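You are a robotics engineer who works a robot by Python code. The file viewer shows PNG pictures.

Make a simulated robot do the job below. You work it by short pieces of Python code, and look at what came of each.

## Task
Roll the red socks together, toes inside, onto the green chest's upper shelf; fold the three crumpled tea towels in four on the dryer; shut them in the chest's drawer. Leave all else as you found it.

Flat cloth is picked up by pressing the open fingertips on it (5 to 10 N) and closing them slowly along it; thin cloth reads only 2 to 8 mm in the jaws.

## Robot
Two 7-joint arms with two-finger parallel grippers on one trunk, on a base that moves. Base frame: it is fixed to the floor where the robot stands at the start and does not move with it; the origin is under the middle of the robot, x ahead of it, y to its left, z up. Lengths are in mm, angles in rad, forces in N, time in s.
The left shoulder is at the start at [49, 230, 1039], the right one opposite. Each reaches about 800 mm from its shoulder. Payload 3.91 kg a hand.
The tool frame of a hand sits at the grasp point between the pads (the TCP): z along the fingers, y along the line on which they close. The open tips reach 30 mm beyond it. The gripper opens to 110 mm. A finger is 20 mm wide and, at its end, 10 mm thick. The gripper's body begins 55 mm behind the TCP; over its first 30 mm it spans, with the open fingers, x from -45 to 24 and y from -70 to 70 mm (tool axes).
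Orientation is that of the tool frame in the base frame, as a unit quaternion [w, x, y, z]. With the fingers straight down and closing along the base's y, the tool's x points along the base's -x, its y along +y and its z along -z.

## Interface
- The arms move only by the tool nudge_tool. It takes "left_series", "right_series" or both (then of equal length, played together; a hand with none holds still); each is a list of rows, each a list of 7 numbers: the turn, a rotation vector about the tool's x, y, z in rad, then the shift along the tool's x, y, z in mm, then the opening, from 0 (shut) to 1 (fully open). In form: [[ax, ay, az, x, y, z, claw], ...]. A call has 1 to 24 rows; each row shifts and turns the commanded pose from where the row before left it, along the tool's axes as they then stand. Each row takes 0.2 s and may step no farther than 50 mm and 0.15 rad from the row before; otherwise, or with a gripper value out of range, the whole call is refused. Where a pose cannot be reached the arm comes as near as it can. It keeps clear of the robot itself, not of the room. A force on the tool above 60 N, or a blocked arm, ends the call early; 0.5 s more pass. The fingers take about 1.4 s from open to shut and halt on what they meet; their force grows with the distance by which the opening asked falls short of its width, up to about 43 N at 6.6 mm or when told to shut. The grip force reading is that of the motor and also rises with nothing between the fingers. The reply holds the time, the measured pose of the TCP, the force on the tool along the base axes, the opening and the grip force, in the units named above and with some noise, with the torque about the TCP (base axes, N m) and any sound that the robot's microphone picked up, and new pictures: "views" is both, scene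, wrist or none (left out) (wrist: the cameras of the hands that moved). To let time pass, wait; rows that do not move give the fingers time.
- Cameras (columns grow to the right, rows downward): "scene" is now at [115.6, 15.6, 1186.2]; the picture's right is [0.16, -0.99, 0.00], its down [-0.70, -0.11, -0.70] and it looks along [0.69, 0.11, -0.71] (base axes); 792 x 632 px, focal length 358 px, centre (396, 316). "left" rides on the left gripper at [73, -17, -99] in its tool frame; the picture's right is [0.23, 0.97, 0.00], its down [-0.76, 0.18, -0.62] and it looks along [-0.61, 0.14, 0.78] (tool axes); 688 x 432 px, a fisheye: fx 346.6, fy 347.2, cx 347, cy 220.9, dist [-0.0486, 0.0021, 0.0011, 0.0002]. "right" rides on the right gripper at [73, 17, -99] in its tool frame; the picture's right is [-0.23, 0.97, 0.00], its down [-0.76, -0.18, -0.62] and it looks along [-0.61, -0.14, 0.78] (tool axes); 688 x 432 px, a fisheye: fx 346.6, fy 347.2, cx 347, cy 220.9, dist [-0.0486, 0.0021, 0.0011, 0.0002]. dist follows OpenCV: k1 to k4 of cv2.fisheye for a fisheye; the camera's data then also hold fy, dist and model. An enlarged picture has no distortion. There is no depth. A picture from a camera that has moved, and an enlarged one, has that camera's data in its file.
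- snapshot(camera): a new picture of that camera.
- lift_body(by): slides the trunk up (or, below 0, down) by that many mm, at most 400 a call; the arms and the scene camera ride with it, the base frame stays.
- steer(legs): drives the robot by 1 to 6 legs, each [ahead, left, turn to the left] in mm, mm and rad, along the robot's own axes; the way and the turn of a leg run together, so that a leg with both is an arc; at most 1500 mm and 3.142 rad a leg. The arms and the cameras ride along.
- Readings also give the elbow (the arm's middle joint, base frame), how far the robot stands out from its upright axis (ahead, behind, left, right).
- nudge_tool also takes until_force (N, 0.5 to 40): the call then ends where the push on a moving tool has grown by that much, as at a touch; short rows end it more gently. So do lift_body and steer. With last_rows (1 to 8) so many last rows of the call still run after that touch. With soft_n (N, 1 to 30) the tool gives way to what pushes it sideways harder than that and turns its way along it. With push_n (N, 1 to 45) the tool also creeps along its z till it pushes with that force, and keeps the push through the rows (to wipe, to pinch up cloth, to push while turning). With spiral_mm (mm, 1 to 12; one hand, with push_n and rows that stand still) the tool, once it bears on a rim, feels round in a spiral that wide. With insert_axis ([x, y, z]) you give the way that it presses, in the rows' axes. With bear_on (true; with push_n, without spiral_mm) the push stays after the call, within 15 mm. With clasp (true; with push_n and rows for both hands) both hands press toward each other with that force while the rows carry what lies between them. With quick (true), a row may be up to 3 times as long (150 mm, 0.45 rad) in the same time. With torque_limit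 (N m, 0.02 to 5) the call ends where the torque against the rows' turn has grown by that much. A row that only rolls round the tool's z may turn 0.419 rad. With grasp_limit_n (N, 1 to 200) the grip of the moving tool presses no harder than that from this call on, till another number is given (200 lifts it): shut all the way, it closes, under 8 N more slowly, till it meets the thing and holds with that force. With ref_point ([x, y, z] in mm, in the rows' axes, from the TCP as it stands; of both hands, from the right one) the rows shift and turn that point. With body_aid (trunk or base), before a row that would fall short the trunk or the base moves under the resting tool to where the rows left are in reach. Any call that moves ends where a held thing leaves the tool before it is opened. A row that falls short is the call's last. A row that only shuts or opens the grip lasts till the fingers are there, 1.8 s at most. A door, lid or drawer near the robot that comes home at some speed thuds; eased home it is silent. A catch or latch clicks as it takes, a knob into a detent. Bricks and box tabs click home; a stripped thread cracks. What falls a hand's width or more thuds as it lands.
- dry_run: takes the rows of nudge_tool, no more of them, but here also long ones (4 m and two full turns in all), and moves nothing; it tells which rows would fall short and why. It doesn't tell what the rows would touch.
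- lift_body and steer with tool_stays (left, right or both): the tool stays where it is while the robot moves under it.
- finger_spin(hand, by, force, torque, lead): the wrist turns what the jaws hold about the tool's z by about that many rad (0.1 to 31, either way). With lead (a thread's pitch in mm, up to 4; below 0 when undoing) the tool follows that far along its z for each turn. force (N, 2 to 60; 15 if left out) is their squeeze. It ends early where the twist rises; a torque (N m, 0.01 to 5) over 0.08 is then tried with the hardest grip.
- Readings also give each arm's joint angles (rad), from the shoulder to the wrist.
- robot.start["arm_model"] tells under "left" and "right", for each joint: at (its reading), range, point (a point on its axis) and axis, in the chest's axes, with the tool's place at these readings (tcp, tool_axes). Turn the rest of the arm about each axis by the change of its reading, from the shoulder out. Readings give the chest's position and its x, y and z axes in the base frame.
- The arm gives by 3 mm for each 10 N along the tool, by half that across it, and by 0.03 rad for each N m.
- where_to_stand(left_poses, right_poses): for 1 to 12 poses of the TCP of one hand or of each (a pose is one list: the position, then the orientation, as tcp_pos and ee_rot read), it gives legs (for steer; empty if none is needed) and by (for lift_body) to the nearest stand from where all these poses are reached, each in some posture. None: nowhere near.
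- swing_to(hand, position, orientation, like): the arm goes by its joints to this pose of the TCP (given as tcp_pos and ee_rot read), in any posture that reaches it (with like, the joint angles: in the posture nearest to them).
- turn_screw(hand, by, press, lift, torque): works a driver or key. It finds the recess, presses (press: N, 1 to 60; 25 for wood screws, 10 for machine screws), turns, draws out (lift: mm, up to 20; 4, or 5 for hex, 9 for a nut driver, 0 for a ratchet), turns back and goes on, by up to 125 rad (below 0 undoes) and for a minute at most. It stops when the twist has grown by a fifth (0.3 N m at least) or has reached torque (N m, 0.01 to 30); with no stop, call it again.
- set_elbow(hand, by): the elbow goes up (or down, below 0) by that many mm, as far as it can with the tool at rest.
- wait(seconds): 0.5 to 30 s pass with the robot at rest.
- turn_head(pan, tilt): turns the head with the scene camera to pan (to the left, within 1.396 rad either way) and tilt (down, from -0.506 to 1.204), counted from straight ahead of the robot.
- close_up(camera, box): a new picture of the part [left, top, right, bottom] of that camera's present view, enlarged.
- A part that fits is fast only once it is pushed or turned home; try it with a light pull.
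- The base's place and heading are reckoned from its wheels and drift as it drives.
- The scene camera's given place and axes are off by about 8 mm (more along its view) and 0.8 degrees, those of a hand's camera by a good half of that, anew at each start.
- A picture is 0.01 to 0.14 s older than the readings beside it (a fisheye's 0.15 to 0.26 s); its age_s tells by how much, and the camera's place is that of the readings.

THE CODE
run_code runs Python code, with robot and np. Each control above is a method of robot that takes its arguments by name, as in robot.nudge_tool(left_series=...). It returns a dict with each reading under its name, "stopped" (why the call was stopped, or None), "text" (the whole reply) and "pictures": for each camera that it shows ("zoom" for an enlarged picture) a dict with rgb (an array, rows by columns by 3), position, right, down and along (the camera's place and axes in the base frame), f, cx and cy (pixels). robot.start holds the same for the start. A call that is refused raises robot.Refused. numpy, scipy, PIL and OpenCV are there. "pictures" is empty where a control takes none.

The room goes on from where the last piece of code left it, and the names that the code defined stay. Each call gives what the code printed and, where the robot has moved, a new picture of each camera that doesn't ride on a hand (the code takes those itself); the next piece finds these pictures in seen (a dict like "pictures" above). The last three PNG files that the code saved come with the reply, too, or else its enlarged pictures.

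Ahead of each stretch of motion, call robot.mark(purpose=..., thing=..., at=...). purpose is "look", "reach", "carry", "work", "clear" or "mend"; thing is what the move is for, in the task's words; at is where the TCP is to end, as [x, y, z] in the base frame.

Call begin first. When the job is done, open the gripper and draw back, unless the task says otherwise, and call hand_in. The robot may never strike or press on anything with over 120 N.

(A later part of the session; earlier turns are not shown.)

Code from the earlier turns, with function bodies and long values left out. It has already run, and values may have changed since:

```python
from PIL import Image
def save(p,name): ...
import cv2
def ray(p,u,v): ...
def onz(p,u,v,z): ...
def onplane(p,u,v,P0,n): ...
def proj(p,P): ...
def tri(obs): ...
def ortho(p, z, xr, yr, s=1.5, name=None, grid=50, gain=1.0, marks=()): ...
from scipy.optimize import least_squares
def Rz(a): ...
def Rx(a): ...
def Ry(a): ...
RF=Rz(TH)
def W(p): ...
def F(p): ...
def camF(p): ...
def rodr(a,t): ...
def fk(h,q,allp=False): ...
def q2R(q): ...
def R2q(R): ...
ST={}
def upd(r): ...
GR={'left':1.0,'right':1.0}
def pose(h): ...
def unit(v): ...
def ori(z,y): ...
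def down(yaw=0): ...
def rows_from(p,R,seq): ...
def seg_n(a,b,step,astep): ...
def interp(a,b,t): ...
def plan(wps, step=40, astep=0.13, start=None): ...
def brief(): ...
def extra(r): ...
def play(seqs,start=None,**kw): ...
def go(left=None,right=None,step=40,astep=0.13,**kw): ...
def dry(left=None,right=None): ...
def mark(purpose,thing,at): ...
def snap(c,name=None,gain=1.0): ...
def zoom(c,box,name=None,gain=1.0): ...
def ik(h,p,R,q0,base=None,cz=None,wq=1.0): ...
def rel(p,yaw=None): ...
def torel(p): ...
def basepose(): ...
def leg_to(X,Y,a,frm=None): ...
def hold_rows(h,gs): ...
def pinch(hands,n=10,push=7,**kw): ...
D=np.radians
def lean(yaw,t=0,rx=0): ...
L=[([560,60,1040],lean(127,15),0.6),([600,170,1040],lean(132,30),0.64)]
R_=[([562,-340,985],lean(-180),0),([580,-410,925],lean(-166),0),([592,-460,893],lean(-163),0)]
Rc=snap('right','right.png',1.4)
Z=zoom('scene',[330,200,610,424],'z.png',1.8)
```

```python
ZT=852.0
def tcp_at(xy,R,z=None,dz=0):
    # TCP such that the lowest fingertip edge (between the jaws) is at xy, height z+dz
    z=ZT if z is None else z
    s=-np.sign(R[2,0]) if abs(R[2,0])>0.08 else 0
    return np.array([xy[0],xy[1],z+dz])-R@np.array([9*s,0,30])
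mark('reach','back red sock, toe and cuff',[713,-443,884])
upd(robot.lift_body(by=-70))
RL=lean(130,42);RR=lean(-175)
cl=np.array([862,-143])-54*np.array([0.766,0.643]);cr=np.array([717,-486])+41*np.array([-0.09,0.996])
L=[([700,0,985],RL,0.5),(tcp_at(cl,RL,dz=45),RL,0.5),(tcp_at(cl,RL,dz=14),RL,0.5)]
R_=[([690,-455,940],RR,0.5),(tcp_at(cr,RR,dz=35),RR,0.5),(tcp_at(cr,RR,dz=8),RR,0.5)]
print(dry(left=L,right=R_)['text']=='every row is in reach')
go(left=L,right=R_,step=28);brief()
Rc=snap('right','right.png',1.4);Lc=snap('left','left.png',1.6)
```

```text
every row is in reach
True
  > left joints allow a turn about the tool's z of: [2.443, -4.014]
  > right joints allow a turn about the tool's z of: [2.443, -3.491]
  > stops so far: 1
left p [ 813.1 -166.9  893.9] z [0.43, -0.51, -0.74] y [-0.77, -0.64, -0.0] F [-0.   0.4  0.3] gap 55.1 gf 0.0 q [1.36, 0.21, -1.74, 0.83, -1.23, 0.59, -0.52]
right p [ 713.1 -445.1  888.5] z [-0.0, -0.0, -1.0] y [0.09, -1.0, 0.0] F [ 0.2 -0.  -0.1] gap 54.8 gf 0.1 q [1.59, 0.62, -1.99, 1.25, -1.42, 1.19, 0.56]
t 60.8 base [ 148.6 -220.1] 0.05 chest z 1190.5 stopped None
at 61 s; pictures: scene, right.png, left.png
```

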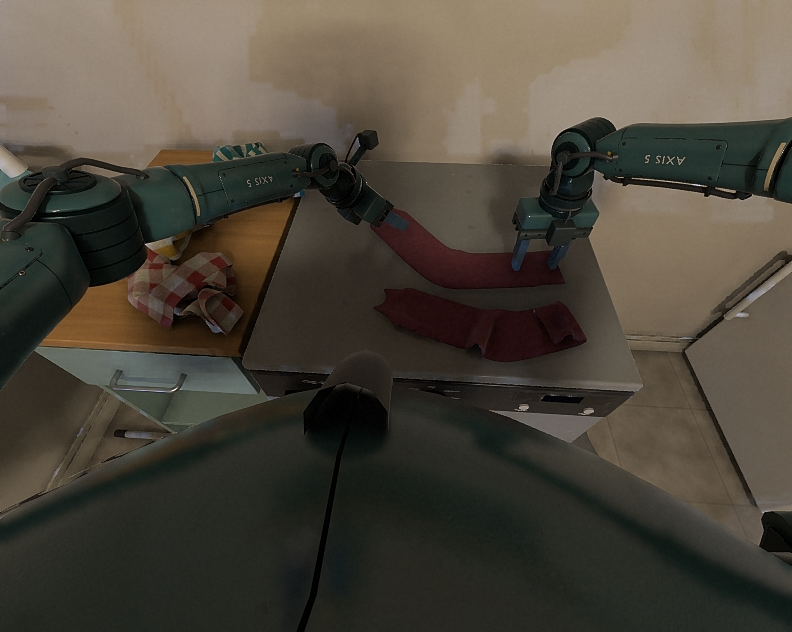

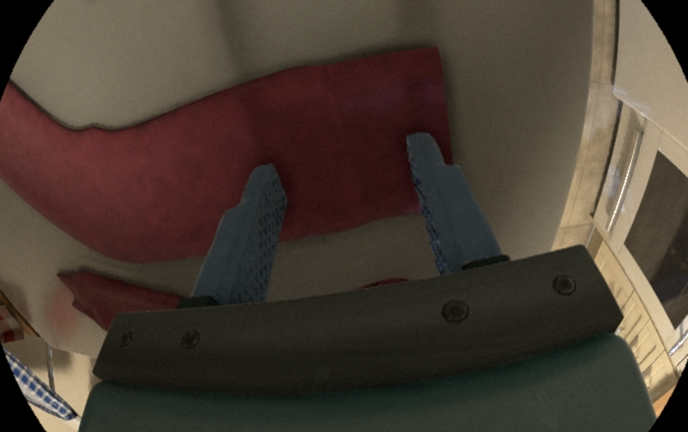

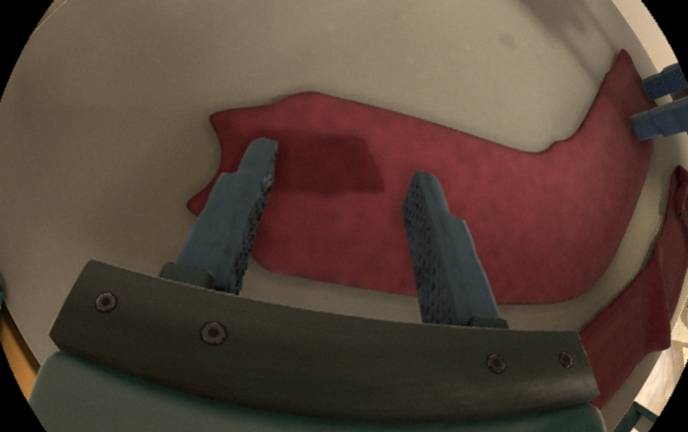

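```python
def touch(h,dz=25,f=2.5,step=3):
    p,R=pose(h)
    r=play(plan({h:[(p-[0,0,dz],R,None)]},step),until_force=f)
    print('touch',h,pose(h)[0],F(ST[h+'_ft_force']));return r
def pinch2(sh,n=8,push=7,gend=0.0,**kw):
    # sh: {hand: s}, s=+1/-1: the finger on that side of tool y stays put; 0: both close
    a={}
    for h,s in sh.items():
        gs=np.linspace(GR[h],gend,n+1);rows=[]
        for i in range(n):
            d=(min(gs[i]*110,110)-max(gs[i+1]*110,5))/2
            rows.append([0,0,0,0,float(s*max(d,0)),0,float(gs[i+1])])
        a[h+'_series']=rows+hold_rows(h,[gend])
    r=upd(robot.nudge_tool(**a,push_n=push,**kw));extra(r)
    for h in sh: GR[h]=gend
    return r
touch('left')
pinch2({'left':1,'right':-1},n=10);brief()
Rc=snap('right','right.png',1.6);Lc=snap('left','left.png',1.6)
```

```text
> left joints allow a turn about the tool's z of: [2.443, -4.189]
  > stops so far: 1
  > stopped in row 6 (left hand): the force on the tool changed by as much as was asked; the commanded pose now lies on the row's line, as far along as the tool got
STOPPED stopped in row 6 (left hand): the force on the tool changed by as much as was asked; the commanded pose now lies on the row's line, as far along as the tool got
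touch left [ 813.4 -166.4  883.1] [0.4 0.1 1.2]
  > left joints allow a turn about the tool's z of: [2.618, -4.189]
  > right joints allow a turn about the tool's z of: [2.443, -3.491]
  > stops so far: 1
left p [ 797.4 -186.5  882.1] z [0.44, -0.52, -0.74] y [-0.77, -0.64, -0.0] F [0.1 1.5 7.7] gap 3.8 gf 43.2 q [1.36, 0.2, -1.79, 0.9, -1.29, 0.52, -0.4]
right p [ 711.4 -420.4  881.2] z [0.0, -0.01, -1.0] y [0.09, -1.0, 0.01] F [ 0.6 -1.6  6.6] gap 3.2 gf 43.5 q [1.57, 0.57, -1.99, 1.25, -1.44, 1.18, 0.62]
t 65.2 base [ 148.6 -220.1] 0.05 chest z 1190.6 stopped None
at 65 s; pictures: scene, right.png, left.png
```

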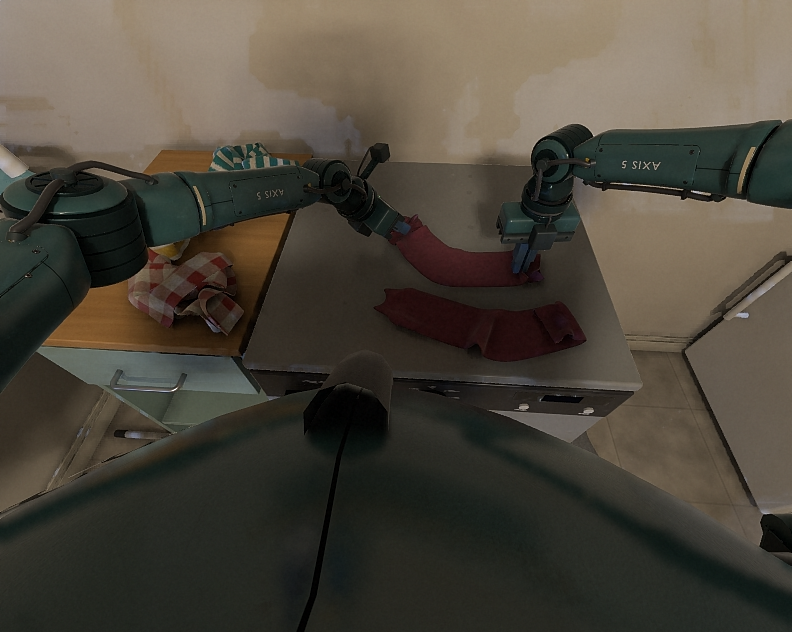

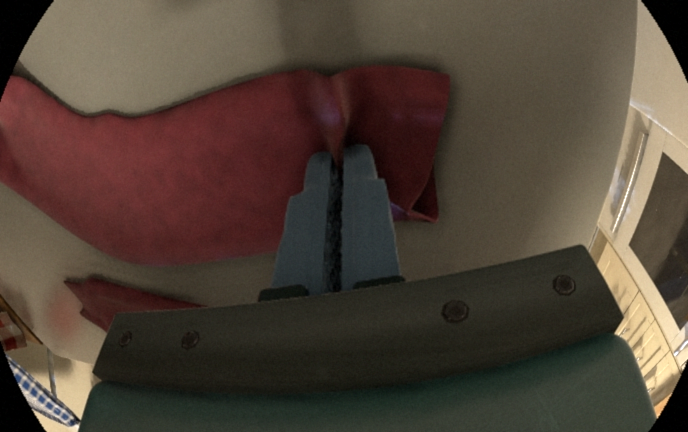

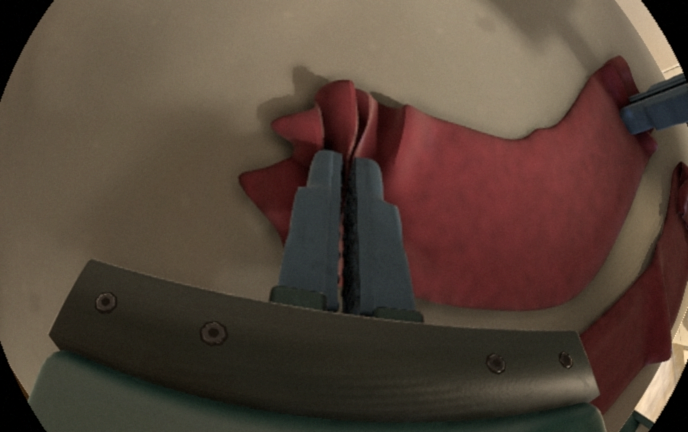

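```python
RL2=lean(156,42);RR2=lean(-158)
mark('carry','back red sock onto the other',[598,-487,892])
L=[(tcp_at([775,-200],RL,dz=70),RL,0),(tcp_at([720,-215],lean(138,42),dz=130),lean(138,42),0),(tcp_at([545,-243],RL2,dz=130),RL2,0),(tcp_at([528,-243],RL2,dz=105),RL2,0),(tcp_at([555,-243],RL2,dz=70),RL2,0),(tcp_at([585,-243],RL2,dz=35),RL2,0),(tcp_at([601,-243],RL2,dz=10),RL2,0)]
R_=[(tcp_at([683,-424],RR,dz=70),RR,0),(tcp_at([660,-450],lean(-170),dz=130),lean(-170),0),(tcp_at([542,-485],RR2,dz=130),RR2,0),(tcp_at([525,-485],RR2,dz=105),RR2,0),(tcp_at([552,-486],RR2,dz=70),RR2,0),(tcp_at([582,-487],RR2,dz=38),RR2,0),(tcp_at([598,-487],RR2,dz=16),RR2,0)]
dry(left=L,right=R_)
go(left=L,right=R_,step=20);brief()
Rc=snap('right','right.png',1.6);Lc=snap('left','left.png',1.6)
Z=zoom('scene',[340,220,640,420],'z.png',1.8)
```

```text
every row is in reach
  > left joints allow a turn about the tool's z of: [5.411, -2.618]
  > right joints allow a turn about the tool's z of: [2.443, -3.491]
  > stops so far: 1
  > left joints allow a turn about the tool's z of: [5.411, -1.92]
  > right joints allow a turn about the tool's z of: [2.443, -3.491]
  > stops so far: 1
left p [ 587.9 -237.6  886.2] z [0.61, -0.27, -0.75] y [-0.41, -0.91, 0.0] F [-0.4 -0.   3.1] gap 3.5 gf 42.9 q [1.57, 0.21, -2.13, 1.91, -2.63, 1.01, 1.75]
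right p [ 597.8 -487.5  893.4] z [-0.0, 0.0, -1.0] y [0.37, -0.93, -0.0] F [0.3 0.2 0.3] gap 3.2 gf 43.3 q [1.69, 0.99, -2.08, 1.82, -1.61, 1.16, 0.49]
t 72.1 base [ 148.6 -220.1] 0.05 chest z 1190.7 stopped None
at 72 s; pictures: scene, right.png, left.png, z.png
```

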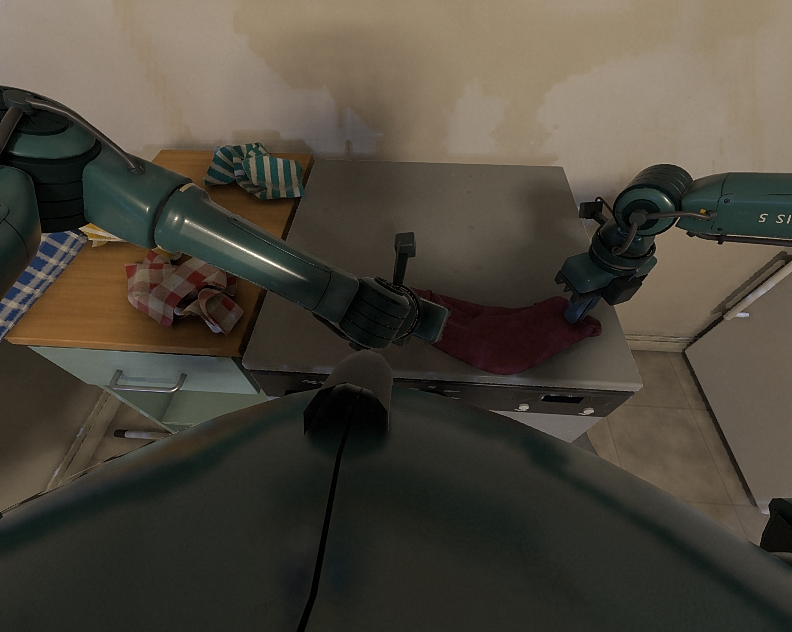

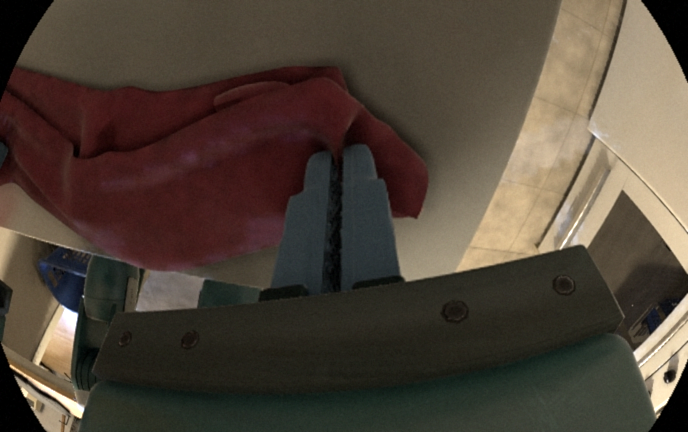

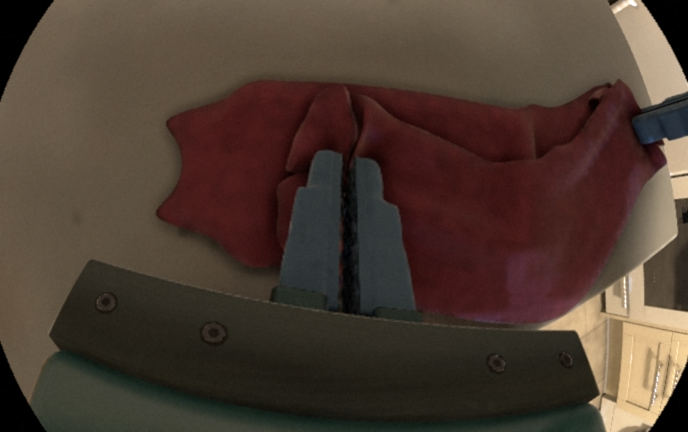

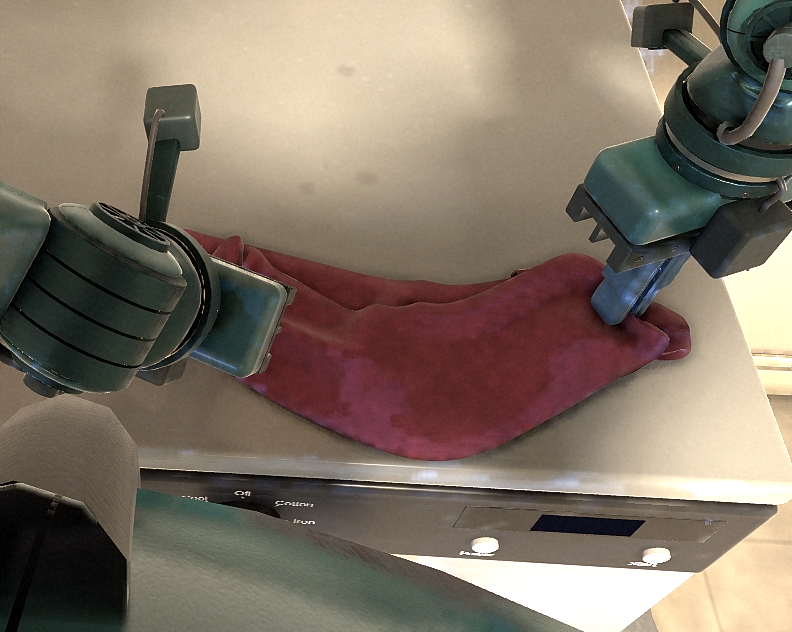

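```python
mark('clear','back red sock',[598,-487,960])
pl,Rl=pose('left');pr,Rr=pose('right')
L=[(pl-Rl[:,1]*27,Rl,0.53)];R_=[(pr+Rr[:,1]*20-[0,0,5],Rr,0.4)]
go(left=L,right=R_,step=4.5)
pl,Rl=pose('left');pr,Rr=pose('right');print(F(ST['left_ft_force']),F(ST['right_ft_force']))
go(left=[(pl+[-6,6,30],Rl,0.55),(pl+[-15,60,90],Rl,0.6)],right=[(pr+[0,0,35],Rr,0.45),(pr+[5,60,100],lean(-170),0.6)],step=25);brief()
Rc=snap('right','right.png',1.6);Lc=snap('left','left.png',1.6)
Z=zoom('scene',[340,220,640,420],'z.png',1.8)
```

```text
> left joints allow a turn about the tool's z of: [5.236, -2.094]
  > right joints allow a turn about the tool's z of: [2.443, -3.316]
  > stops so far: 1
[-0.7 -0.5  1. ] [-0.1  0.4  0.8]
  > left joints allow a turn about the tool's z of: [5.236, -2.618]
  > right joints allow a turn about the tool's z of: [2.269, -3.665]
  > stops so far: 1
left p [ 584.4 -152.8  976.1] z [0.61, -0.27, -0.75] y [-0.41, -0.91, 0.0] F [-0.5  0.3  0.7] gap 65.5 gf 0.1 q [1.85, 0.53, -2.13, 2.19, -2.46, 0.93, 1.6]
right p [ 609.4 -445.7  988.5] z [0.0, -0.01, -1.0] y [0.17, -0.98, 0.01] F [ 0.2  0.1 -0.1] gap 66.4 gf 0.0 q [1.86, 0.91, -1.98, 1.84, -1.45, 1.36, 0.77]
t 75.4 base [ 148.6 -220.1] 0.05 chest z 1190.7 stopped None
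at 75 s; pictures: scene, right.png, left.png, z.png
```

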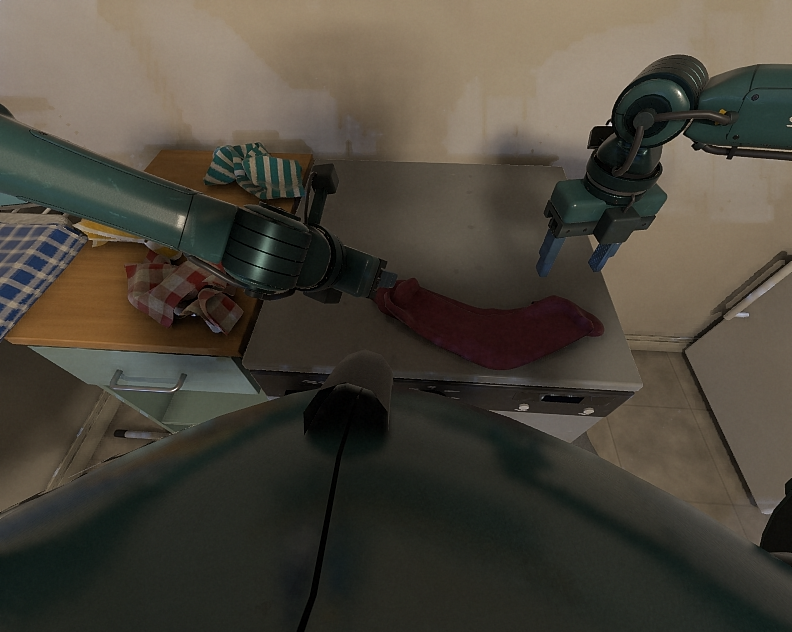

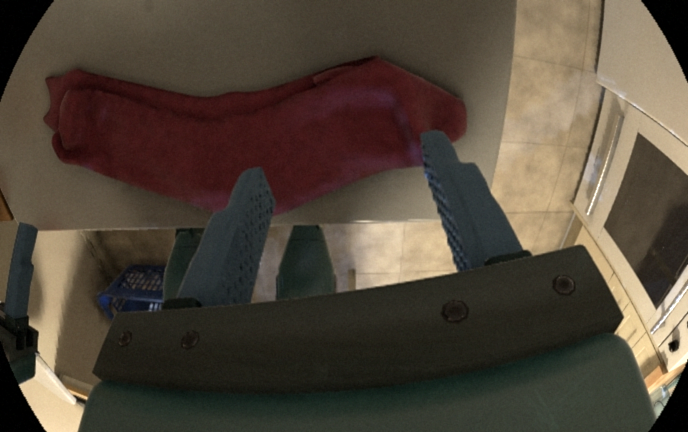

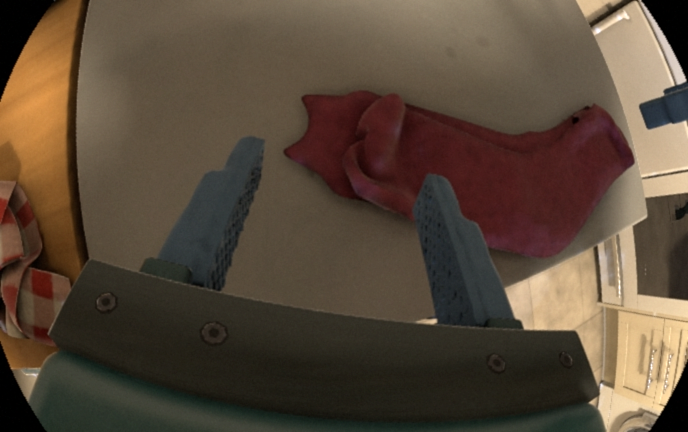

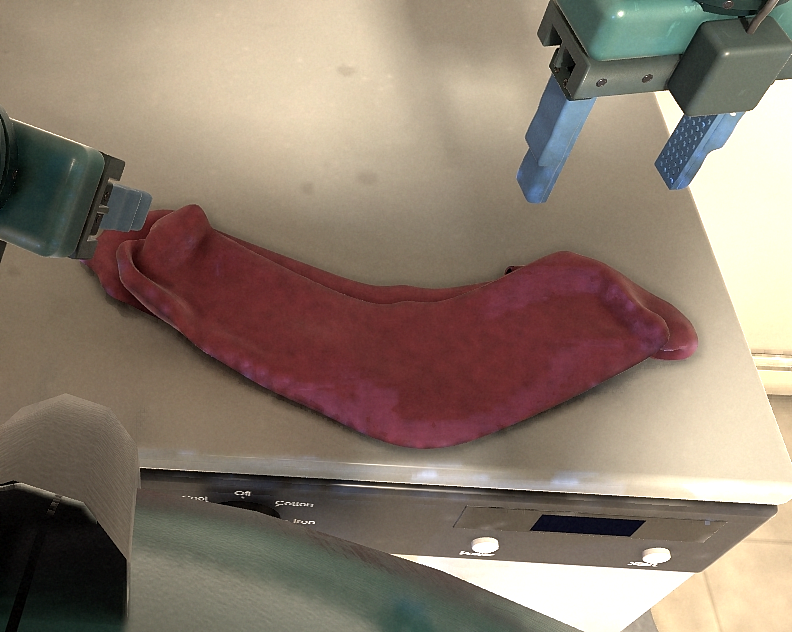

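```python
def fkF(h,q,allp=False):
    b=basepose();Rb=Rz(b[2]);o=np.array([b[0],b[1],ST['chest position'][2]])
    p,R,pts=fk(h,q,True)
    return (Rb@p+o,Rb@R,pts@Rb.T+o) if allp else (Rb@p+o,Rb@R)
def dirv(az,pitch): return np.array([np.cos(D(az))*np.cos(D(pitch)),np.sin(D(az))*np.cos(D(pitch)),np.sin(D(pitch))])
def straight(p,az,pitch,q0=(1,0.6,-1.2,1.5),wa=300,wp=100):
    def f(x):
        a,R=fkF('left',np.r_[x,0,0,0]);z=R[:,2]
        return np.r_[a-p,wa*(np.arctan2(z[1],z[0])-D(az)),wp*(np.arcsin(z[2])-D(pitch))]
    s=least_squares(f,q0);a,R,pts=fkF('left',np.r_[s.x,0,0,0],True);z=R[:,2]
    return s.x,a,np.degrees([np.arctan2(z[1],z[0]),np.arcsin(z[2])]),pts[3]
print(fkF('left',np.array(ST['left_joint angles']))[0],pose('left')[0])
for p in ([688,-181,1000],[610,-118,990],[535,-55,985]):
  for az in(-35,-40):
    x,a,ang,E=straight(np.array(p),az,7);print(x.round(2).tolist(),a,ang,E)
x,a,ang,E=straight(np.array([688,-181,1000]),-40,7)
for q7 in np.arange(-2.9,0.6,0.3):
    a,R=fkF('left',np.r_[x,-2.75,0,q7]);print(round(q7,2),R[:,1].round(2).tolist(),R[:,0].round(2).tolist())
ortho(Z,856,(470,720),(-560,-120),s=2.5,name='o.png',grid=50,gain=1.6);
ortho(Lc,856,(470,720),(-360,-120),s=2.5,name='o2.png',grid=50,gain=1.6);
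```

```text
[ 588.4 -153.7  976.3] [ 584.4 -152.8  976.1]
[0.31, 0.28, -0.63, 1.72] [ 688.7 -180.4  998. ] [-35.3  12.6] [290.2  91.3 909.2]
[0.41, 0.4, -0.74, 1.72] [ 688.5 -180.5  998.9] [-40.2  10.1] [310.8 124.6 929.8]
[0.04, 0.51, -0.53, 2.02] [ 610.1 -117.3  988.7] [-35.2  10.5] [208.5 154.8 916.9]
[0.14, 0.63, -0.61, 2.02] [ 610.1 -117.8  989.7] [-40.1   7.8] [229.5 187.4 939.3]
[-0.3, 0.75, -0.31, 2.27] [535.3 -55.9 986. ] [-34.8   4.4] [126.9 215.  965.5]
[-0.23, 0.89, -0.37, 2.27] [535.4 -57.3 987. ] [-39.5   1.3] [149.1 244.8 991.1]
-2.9 [0.65, 0.75, -0.06] [0.09, -0.16, -0.98]
-2.6 [0.65, 0.67, -0.35] [-0.11, -0.38, -0.92]
-2.3 [0.59, 0.53, -0.61] [-0.29, -0.56, -0.78]
-2.0 [0.48, 0.34, -0.81] [-0.45, -0.69, -0.56]
-1.7 [0.32, 0.12, -0.94] [-0.58, -0.76, -0.3]
-1.4 [0.14, -0.11, -0.98] [-0.64, -0.76, -0.01]
-1.1 [-0.06, -0.33, -0.94] [-0.66, -0.7, 0.28]
-0.8 [-0.25, -0.52, -0.82] [-0.61, -0.57, 0.55]
-0.5 [-0.42, -0.67, -0.62] [-0.51, -0.39, 0.77]
-0.2 [-0.55, -0.75, -0.36] [-0.36, -0.18, 0.92]
0.1 [-0.63, -0.77, -0.08] [-0.18, 0.05, 0.98]
0.4 [-0.66, -0.72, 0.22] [0.01, 0.28, 0.96]
at 75 s; pictures: o.png, o2.png
```

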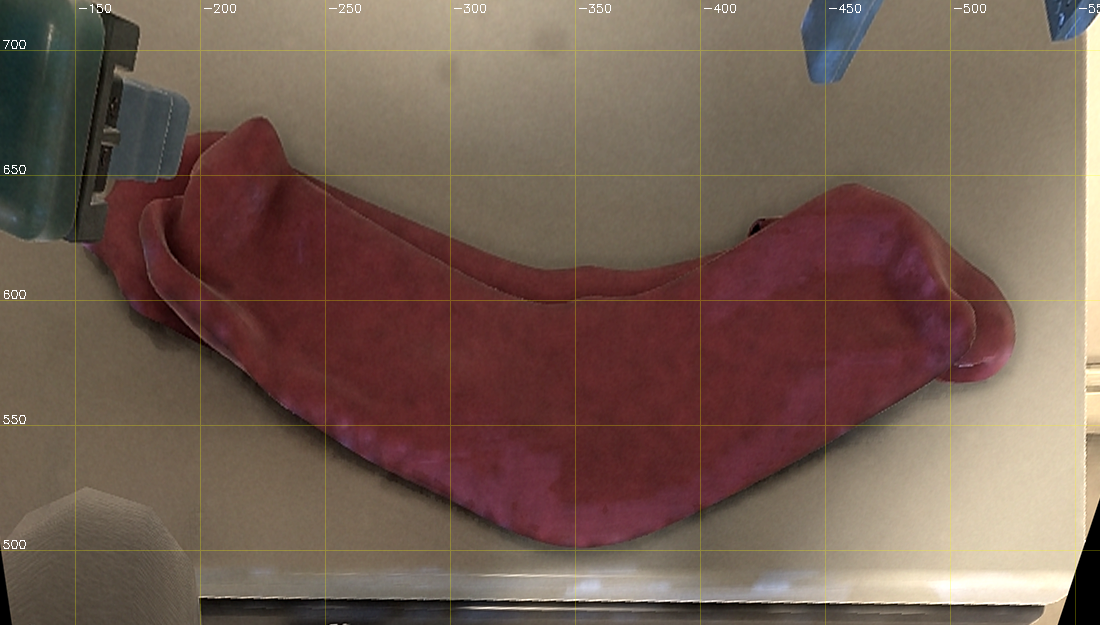

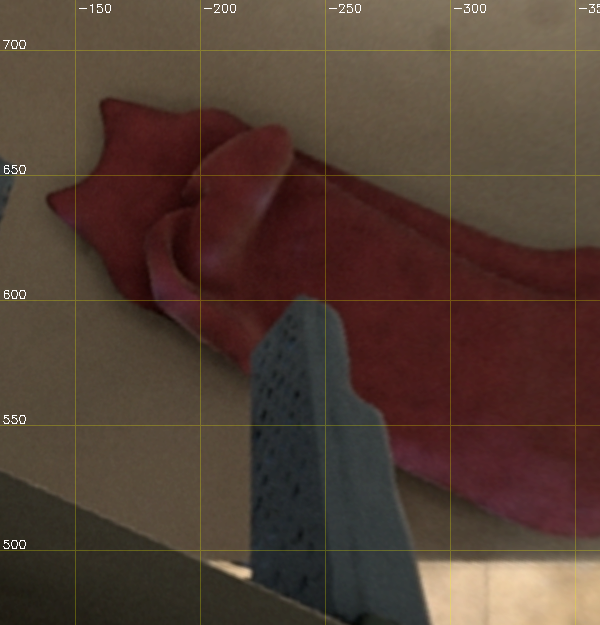

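```python
def handpts(h,gap=110):
    s=-1 if h=='left' else 1;g=gap/2
    P=[[x,y,z] for x in(-45,24) for y in(-72,72) for z in(-55,-110)]+[[x,y,30] for x in(-10,10) for y in(-g-10,g+10)]
    P+=[[x,s*y,z] for x,z in((105,-108),(85,-132),(65,-90),(85,-88)) for y in(0,38)]
    return np.array(P,float)
def surf(P):
    X,Y=P[...,0],P[...,1];z=np.zeros(X.shape)
    z=np.where((X>445)&(Y<40)&(Y>-560),852,z);z=np.where((X>480)&(Y>=40)&(Y<430),850,z)
    z=np.where((X>530)&(Y>=40)&(Y<430),CH,z);z=np.where(Y>=420,915,z)
    return z
CH=915
def clear(h,q,gap=110):
    p,R,pts=fkF(h,q,True);P=p+handpts(h,gap)@R.T
    A=np.array([pts[3]+(pts[5]-pts[3])*t for t in np.linspace(0,1,6)])
    A=np.concatenate([A+[dx,dy,-50] for dx,dy in((0,0),(30,0),(0,30))])
    return (P[:,2]-surf(P)).min(),(A[:,2]-surf(A)).min()
q0=np.array(ST['left_joint angles'])
xp,a,ang,E=straight(np.array([535,-55,1030]),-39,3);qp=np.r_[xp,-2.75,0,-2.9];print(qp.round(2).tolist(),a,ang,E)
xc,a,ang,E=straight(np.array([688,-181,1008]),-39,9);qc=np.r_[xc,-2.75,0,-2.9];print(qc.round(2).tolist(),a,ang,E)
for t in np.linspace(0,1,11):
    q=q0+(qp-q0)*t;p,R,pts=fkF('left',q,True);print(round(t,1),p,R[:,2].round(2).tolist(),pts[3],np.round(clear('left',q,66)))
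for t in np.linspace(0,1,5):
    q=qp+(qc-qp)*t;p,R,pts=fkF('left',q,True);print(round(t,1),p,R[:,1].round(2).tolist(),pts[3],np.round(clear('left',q,66)))
```

```text
[-0.23, 0.89, -0.29, 2.33, -2.75, 0.0, -2.9] [ 534.8  -53.6 1028.8] [-39.3   6. ] [148.  245.7 992.4]
[0.39, 0.37, -0.71, 1.73, -2.75, 0.0, -2.9] [ 688.4 -180.6 1007.1] [-39.2  11.7] [307.2 116.7 924.8]
0.0 [ 588.4 -153.7  976.3] [0.61, -0.28, -0.75] [ 448.9  165.2 1256. ] [ 95. 216.]
0.1 [ 556.1 -205.2  972.5] [0.5, -0.49, -0.72] [ 451.5  173.8 1202.1] [ 90. 207.]
0.2 [ 532.8 -240.6  983.6] [0.41, -0.66, -0.62] [ 443.   182.3 1149.9] [ 97. 200.]
0.3 [ 521.1 -258.5 1002.3] [0.37, -0.79, -0.49] [ 424.3  190.6 1101.8] [110. 194.]
0.4 [ 520.1 -259.4 1021.8] [0.38, -0.86, -0.34] [ 396.6  198.8 1059.5] [111. 174.]
0.5 [ 526.7 -244.6 1037. ] [0.42, -0.88, -0.21] [ 361.5  206.9 1024.8] [114. 164.]
0.6 [ 536.3 -217.1 1045.2] [0.49, -0.86, -0.09] [321.  214.9 999. ] [123. 148.]
0.7 [ 544.4 -180.4 1046.3] [0.58, -0.82, -0.0] [277.1 222.7 982.8] [119. 145.]
0.8 [ 547.7 -138.3 1042. ] [0.65, -0.75, 0.06] [232.2 230.5 976.5] [115. 130.]
0.9 [ 544.5  -94.8 1035.2] [0.72, -0.69, 0.09] [188.5 238.2 980. ] [ 77. 930.]
1.0 [ 534.8  -53.6 1028.8] [0.77, -0.63, 0.1] [148.  245.7 992.4] [ 61. 942.]
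0.0 [ 534.8  -53.6 1028.8] [0.62, 0.78, 0.09] [148.  245.7 992.4] [ 61. 942.]
0.2 [ 578.   -60.2 1012.1] [0.59, 0.81, 0.02] [177.4 218.  960.3] [ 40. 910.]
0.5 [ 619.2  -84.5 1001.3] [0.58, 0.81, -0.04] [215.8 186.9 937. ] [28. 68.]
0.8 [ 656.9 -125.6  999.2] [0.6, 0.79, -0.08] [260.2 153.  924.8] [24. 54.]
1.0 [ 688.4 -180.6 1007. ] [0.64, 0.76, -0.09] [307.2 116.7 924.8] [31. 49.]
at 75 s; pictures: none, as the robot has not moved
```

```python
def swing(h,p,R,like=None):
    a=dict(hand=h,position=[float(x) for x in W(p)],orientation=R2q(RF@R))
    if like is not None: a['like']=[float(x) for x in like]
    r=upd(robot.swing_to(**a));extra(r);return r
mark('reach','red socks, toes',[535,-54,1029])
p,R=fkF('left',qp)
swing('left',p,R,qp);brief()
hd=np.array([0.48,0.875]);c=np.array([653,-160])-52.5*hd
RT=lean(-208.7,0,-1.5)
print(RT[:,1],(RT@[0,-37,30])[2],(RT@[0,37,30])[2])
mark('reach','red socks, toes',[c[0],c[1],884])
go(right=[([620,-300,960],lean(-195),0.68),([c[0],c[1],935],RT,0.68),([c[0],c[1],900],RT,0.68)],step=28);brief()
Rc=snap('right','right.png',1.6);Lc=snap('left','left.png',1.3)
```

```text
> stops so far: 1
left p [ 535.5  -53.2 1029.1] z [0.77, -0.63, 0.11] y [0.63, 0.78, 0.09] F [ 0.3  1.5 -0.1] gap 65.5 gf 0.0 q [0.95, 1.29, -1.67, 2.32, -1.45, -0.62, 2.36]
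right p [ 609.6 -445.6  988.2] z [-0.0, -0.01, -1.0] y [0.17, -0.98, 0.01] F [ 0.1 -0.2  0.2] gap 66.4 gf 0.0 q [1.86, 0.91, -1.98, 1.84, -1.45, 1.36, 0.77]
t 78.0 base [ 148.6 -220.1] 0.05 chest z 1190.8 stopped None
[-0.5 -0.9  0. ] -30.958266836658012 -29.0211726618754
  > right joints allow a turn about the tool's z of: [1.222, -4.712]
  > stops so far: 1
left p [ 534.9  -53.5 1028.4] z [0.77, -0.63, 0.11] y [0.63, 0.78, 0.09] F [ 0.2  1.5 -0.1] gap 65.5 gf 0.0 q [0.94, 1.29, -1.67, 2.32, -1.45, -0.62, 2.36]
right p [ 627.9 -205.2  900.4] z [-0.01, -0.02, -1.0] y [-0.48, -0.88, 0.02] F [ 0.1 -0.1  0. ] gap 75.1 gf 0.0 q [1.61, 0.16, -1.96, 1.36, -1.44, 1.23, 1.74]
t 80.8 base [ 148.6 -220.1] 0.05 chest z 1190.5 stopped None
at 81 s; pictures: scene, right.png, left.png
```

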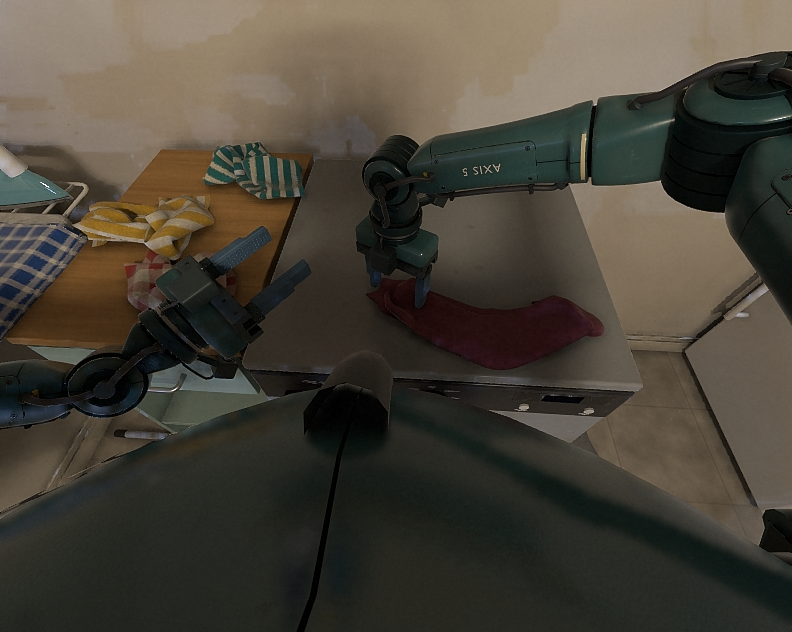

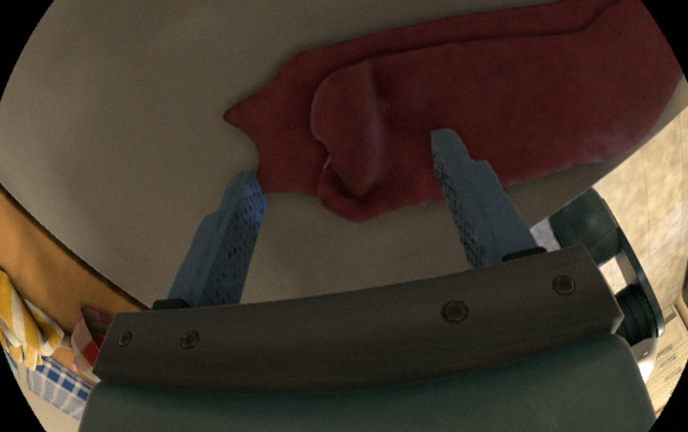

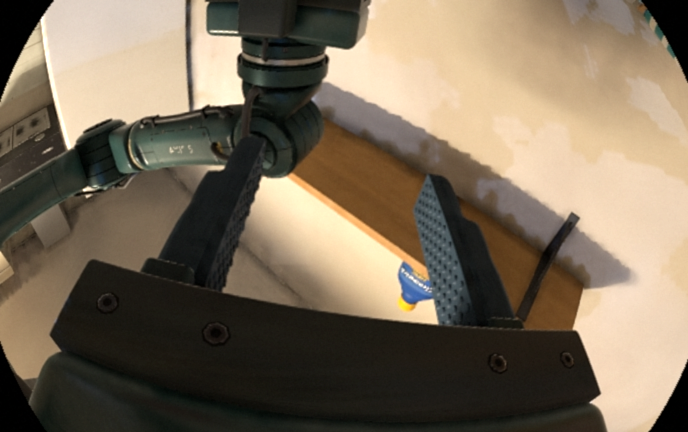

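```python
def dryrows(h,rows):
    r=robot.dry_run(**{h+'_series':rows});print(r['text']);print({k:v for k,v in r.items() if k not in('text','pictures','stopped')});return r
g=GR['left']
dryrows('left',[[0,0,0.4,0,0,0,g]]*24)
dryrows('left',[[0,0,-0.4,0,0,0,g]]*16)
pc,Rc_=fkF('left',qc)
r0_=rows_from(*pose('left'),[(pc,Rc_,g)])
dryrows('left',r0_+[[0,0,0.5,0,0,0,g]]*23)
dryrows('left',r0_+[[0,0,-0.5,0,0,0,g]]*14)
```

```text
left hand would fall short: row 17, 18, 19, 20, 21, 22, 23, 24 (row 17: joint 5, 7 at its end (1 is at the shoulder); short by 2.0 mm and 0.279 rad; another posture of the arm reaches the last pose; with body_aid the robot looks for a place from which the rows are in reach)
{'left hand would fall short': 'row 17, 18, 19, 20, 21, 22, 23, 24 (row 17: joint 5, 7 at its end (1 is at the shoulder); short by 2.0 mm and 0.279 rad; another posture of the arm reaches the last pose; with body_aid the robot looks for a place from which the rows are in reach)'}
left hand would fall short: row 14, 15, 16 (row 14: joint 5, 7 at its end (1 is at the shoulder); short by 1.0 mm and 0.367 rad; another posture of the arm reaches the last pose; with body_aid the robot looks for a place from which the rows are in reach)
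{'left hand would fall short': 'row 14, 15, 16 (row 14: joint 5, 7 at its end (1 is at the shoulder); short by 1.0 mm and 0.367 rad; another posture of the arm reaches the last pose; with body_aid the robot looks for a place from which the rows are in reach)'}
left hand would fall short: row 1, 2, 3, 4, 5, 6, 7, 8, 9, 10, 11, 12, 13, 18, 19, 20, 21, 22, 23, 24 (row 1: the arm would meet the other arm; short by 85.0 mm and 0.087 rad; the last pose is in reach with the trunk moved by 50.0 mm; with body_aid the robot looks for a place from which the rows are in reach)
{'left hand would fall short': 'row 1, 2, 3, 4, 5, 6, 7, 8, 9, 10, 11, 12, 13, 18, 19, 20, 21, 22, 23, 24 (row 1: the arm would meet the other arm; short by 85.0 mm and 0.087 rad; the last pose is in reach with the trunk moved by 50.0 mm; with body_aid the robot looks for a place from which the rows are in reach)'}
left hand would fall short: row 1, 2, 3, 4, 5, 6, 7, 8, 9, 10, 14, 15 (row 1: the arm would meet the other arm; short by 85.0 mm and 0.087 rad; the last pose is in reach with the trunk moved by 50.0 mm; with body_aid the robot looks for a place from which the rows are in reach)
{'left hand would fall short': 'row 1, 2, 3, 4, 5, 6, 7, 8, 9, 10, 14, 15 (row 1: the arm would meet the other arm; short by 85.0 mm and 0.087 rad; the last pose is in reach with the trunk moved by 50.0 mm; with body_aid the robot looks for a place from which the rows are in reach)'}
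at 81 s; pictures: scene
```

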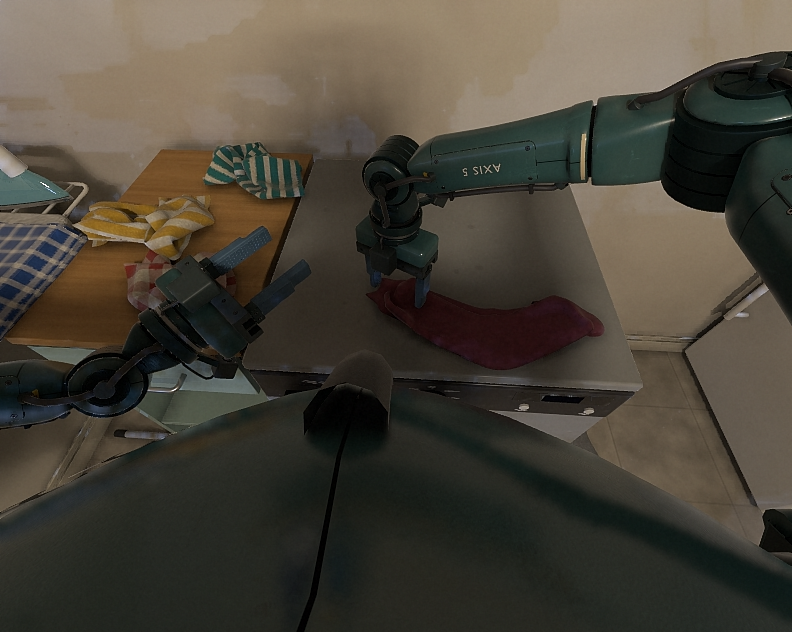

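```python
def overlay(cam,polys,name,gain=1.6,scale=1.5,col=(0,255,0)):
    im=np.clip(cam['rgb']*float(gain),0,255).astype(np.uint8);im=cv2.resize(im,None,fx=scale,fy=scale,interpolation=cv2.INTER_CUBIC)
    for P in polys:
        P=np.atleast_2d(P);uv=np.nan_to_num(proj(cam,P)*scale,nan=-100).astype(np.int32)
        if len(uv)==1: cv2.drawMarker(im,tuple(int(x) for x in uv[0]),col,cv2.MARKER_CROSS,12,1)
        else: cv2.polylines(im,[uv],True,col,1)
    Image.fromarray(im).save(name)
def tips(p,R,gap,z=None):
    out=[]
    for s in(-1,1):
        P=p+np.array([[-10,s*gap/2,30],[10,s*gap/2,30],[10,s*(gap/2+10),30],[-10,s*(gap/2+10),30]])@R.T
        if z is not None: P[:,2]+=z-P[:,2].min()
        out.append(P)
    return out
p,R=pose('right')
overlay(Rc,tips(p,R,75,853)+tips(p,R,75),'right.png')
```

```text
at 81 s; pictures: right.png
```

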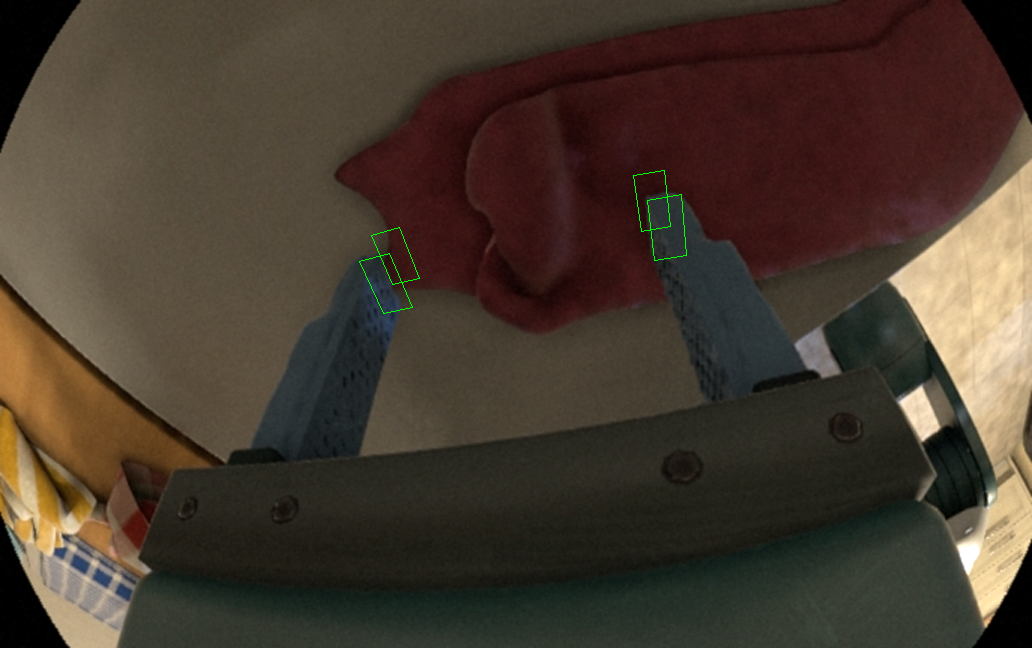

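```python
p,R=pose('right')
t=p+R[:,0]*12+R[:,1]*8;t[2]=890
go(right=[(t,RT,0.68)],step=10)
touch('right',15)
pinch2({'right':1},n=12,push=8);brief()
Rc=snap('right','right.png',1.6)
Z=zoom('scene',[330,230,530,390],'z.png',1.8)
```

```text
> right joints allow a turn about the tool's z of: [1.222, -4.712]
  > stops so far: 1
  > right joints allow a turn about the tool's z of: [1.222, -4.712]
  > stops so far: 1
  > stopped in row 5 (right hand): the force on the tool changed by as much as was asked; the commanded pose now lies on the row's line, as far along as the tool got
STOPPED stopped in row 5 (right hand): the force on the tool changed by as much as was asked; the commanded pose now lies on the row's line, as far along as the tool got
touch right [ 634.3 -218.   882.7] [ 0.4 -0.1  2. ]
  > right joints allow a turn about the tool's z of: [1.222, -4.712]
  > stops so far: 1
left p [ 534.4  -53.4 1028.6] z [0.77, -0.63, 0.11] y [0.63, 0.77, 0.09] F [-0.1  1.4 -0.2] gap 65.5 gf 0.1 q [0.94, 1.29, -1.67, 2.32, -1.45, -0.62, 2.36]
right p [ 618.3 -247.6  882.3] z [-0.01, -0.02, -1.0] y [-0.48, -0.88, 0.02] F [1.2 1.5 7.6] gap 7.0 gf 13.3 q [1.6, 0.28, -2.0, 1.5, -1.5, 1.18, 1.75]
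t 90.6 base [ 148.6 -220.1] 0.05 chest z 1190.5 stopped None
at 91 s; pictures: scene, right.png, z.png
```

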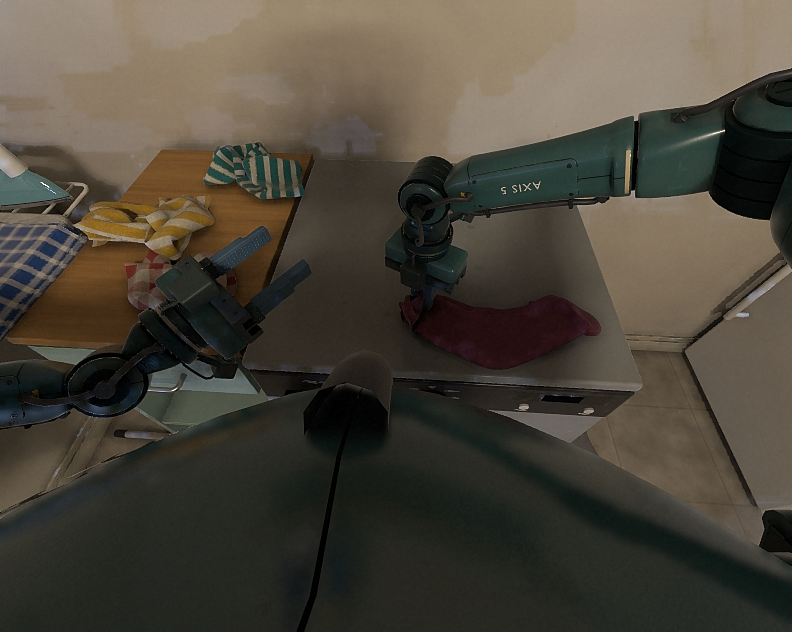

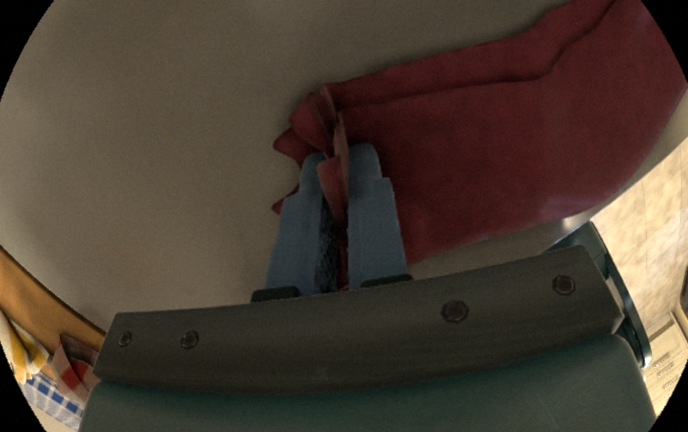

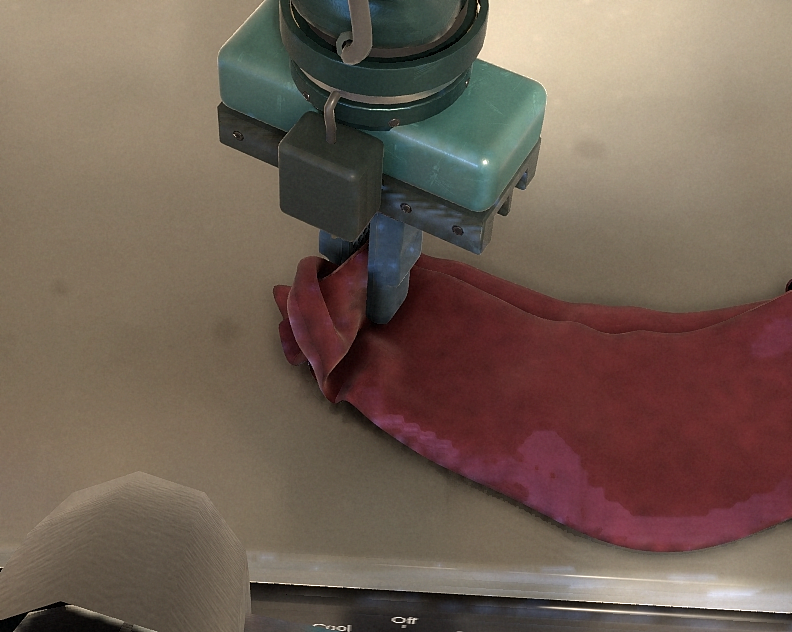

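```python
mark('carry','red socks, toes',[700,-190,1050])
RH=lean(-219)
p,R=pose('right')
seq=plan({'right':[([632,-232,935],lean(-211),0),([700,-190,1050],RH,0)]},step=13)['right']
print(len(seq))
rr=rows_from(p,R,seq)
n=len(rr)
while n<16: rr.append([0,0,0,0,0,0,0]);n+=1
lr=[[0,0,2*np.pi/n,0,0,0,0.6+0.25*(i+1)/n] for i in range(n)]
r=upd(robot.nudge_tool(left_series=lr,right_series=rr));extra(r);GR['left']=0.85
brief();print(F(ST['left_elbow']))
Rc=snap('right','right.png',1.6);Lc=snap('left','left.png',1.3)
Z=zoom('scene',[290,120,590,380],'z.png',1.8)
```

```text
16
  > left joints allow a turn about the tool's z of: [0.175, -6.283]
  > right joints allow a turn about the tool's z of: [1.396, -4.538]
  > stops so far: 1
left p [ 535.1  -53.9 1028.7] z [0.77, -0.63, 0.11] y [0.62, 0.78, 0.09] F [0.  1.4 0. ] gap 93.7 gf 0.1 q [-0.2, 0.9, -0.31, 2.32, -2.65, -0.01, -2.99]
right p [ 700.5 -190.7 1045.6] z [-0.01, -0.0, -1.0] y [-0.63, -0.78, 0.01] F [ 0.2  0.1 -0.4] gap 7.0 gf 12.4 q [1.78, 0.04, -1.8, 0.97, -1.27, 1.51, 1.63]
t 97.0 base [ 148.6 -220.1] 0.05 chest z 1190.3 stopped None
[148.7 244.8 991.9]
at 97 s; pictures: scene, right.png, left.png, z.png
```

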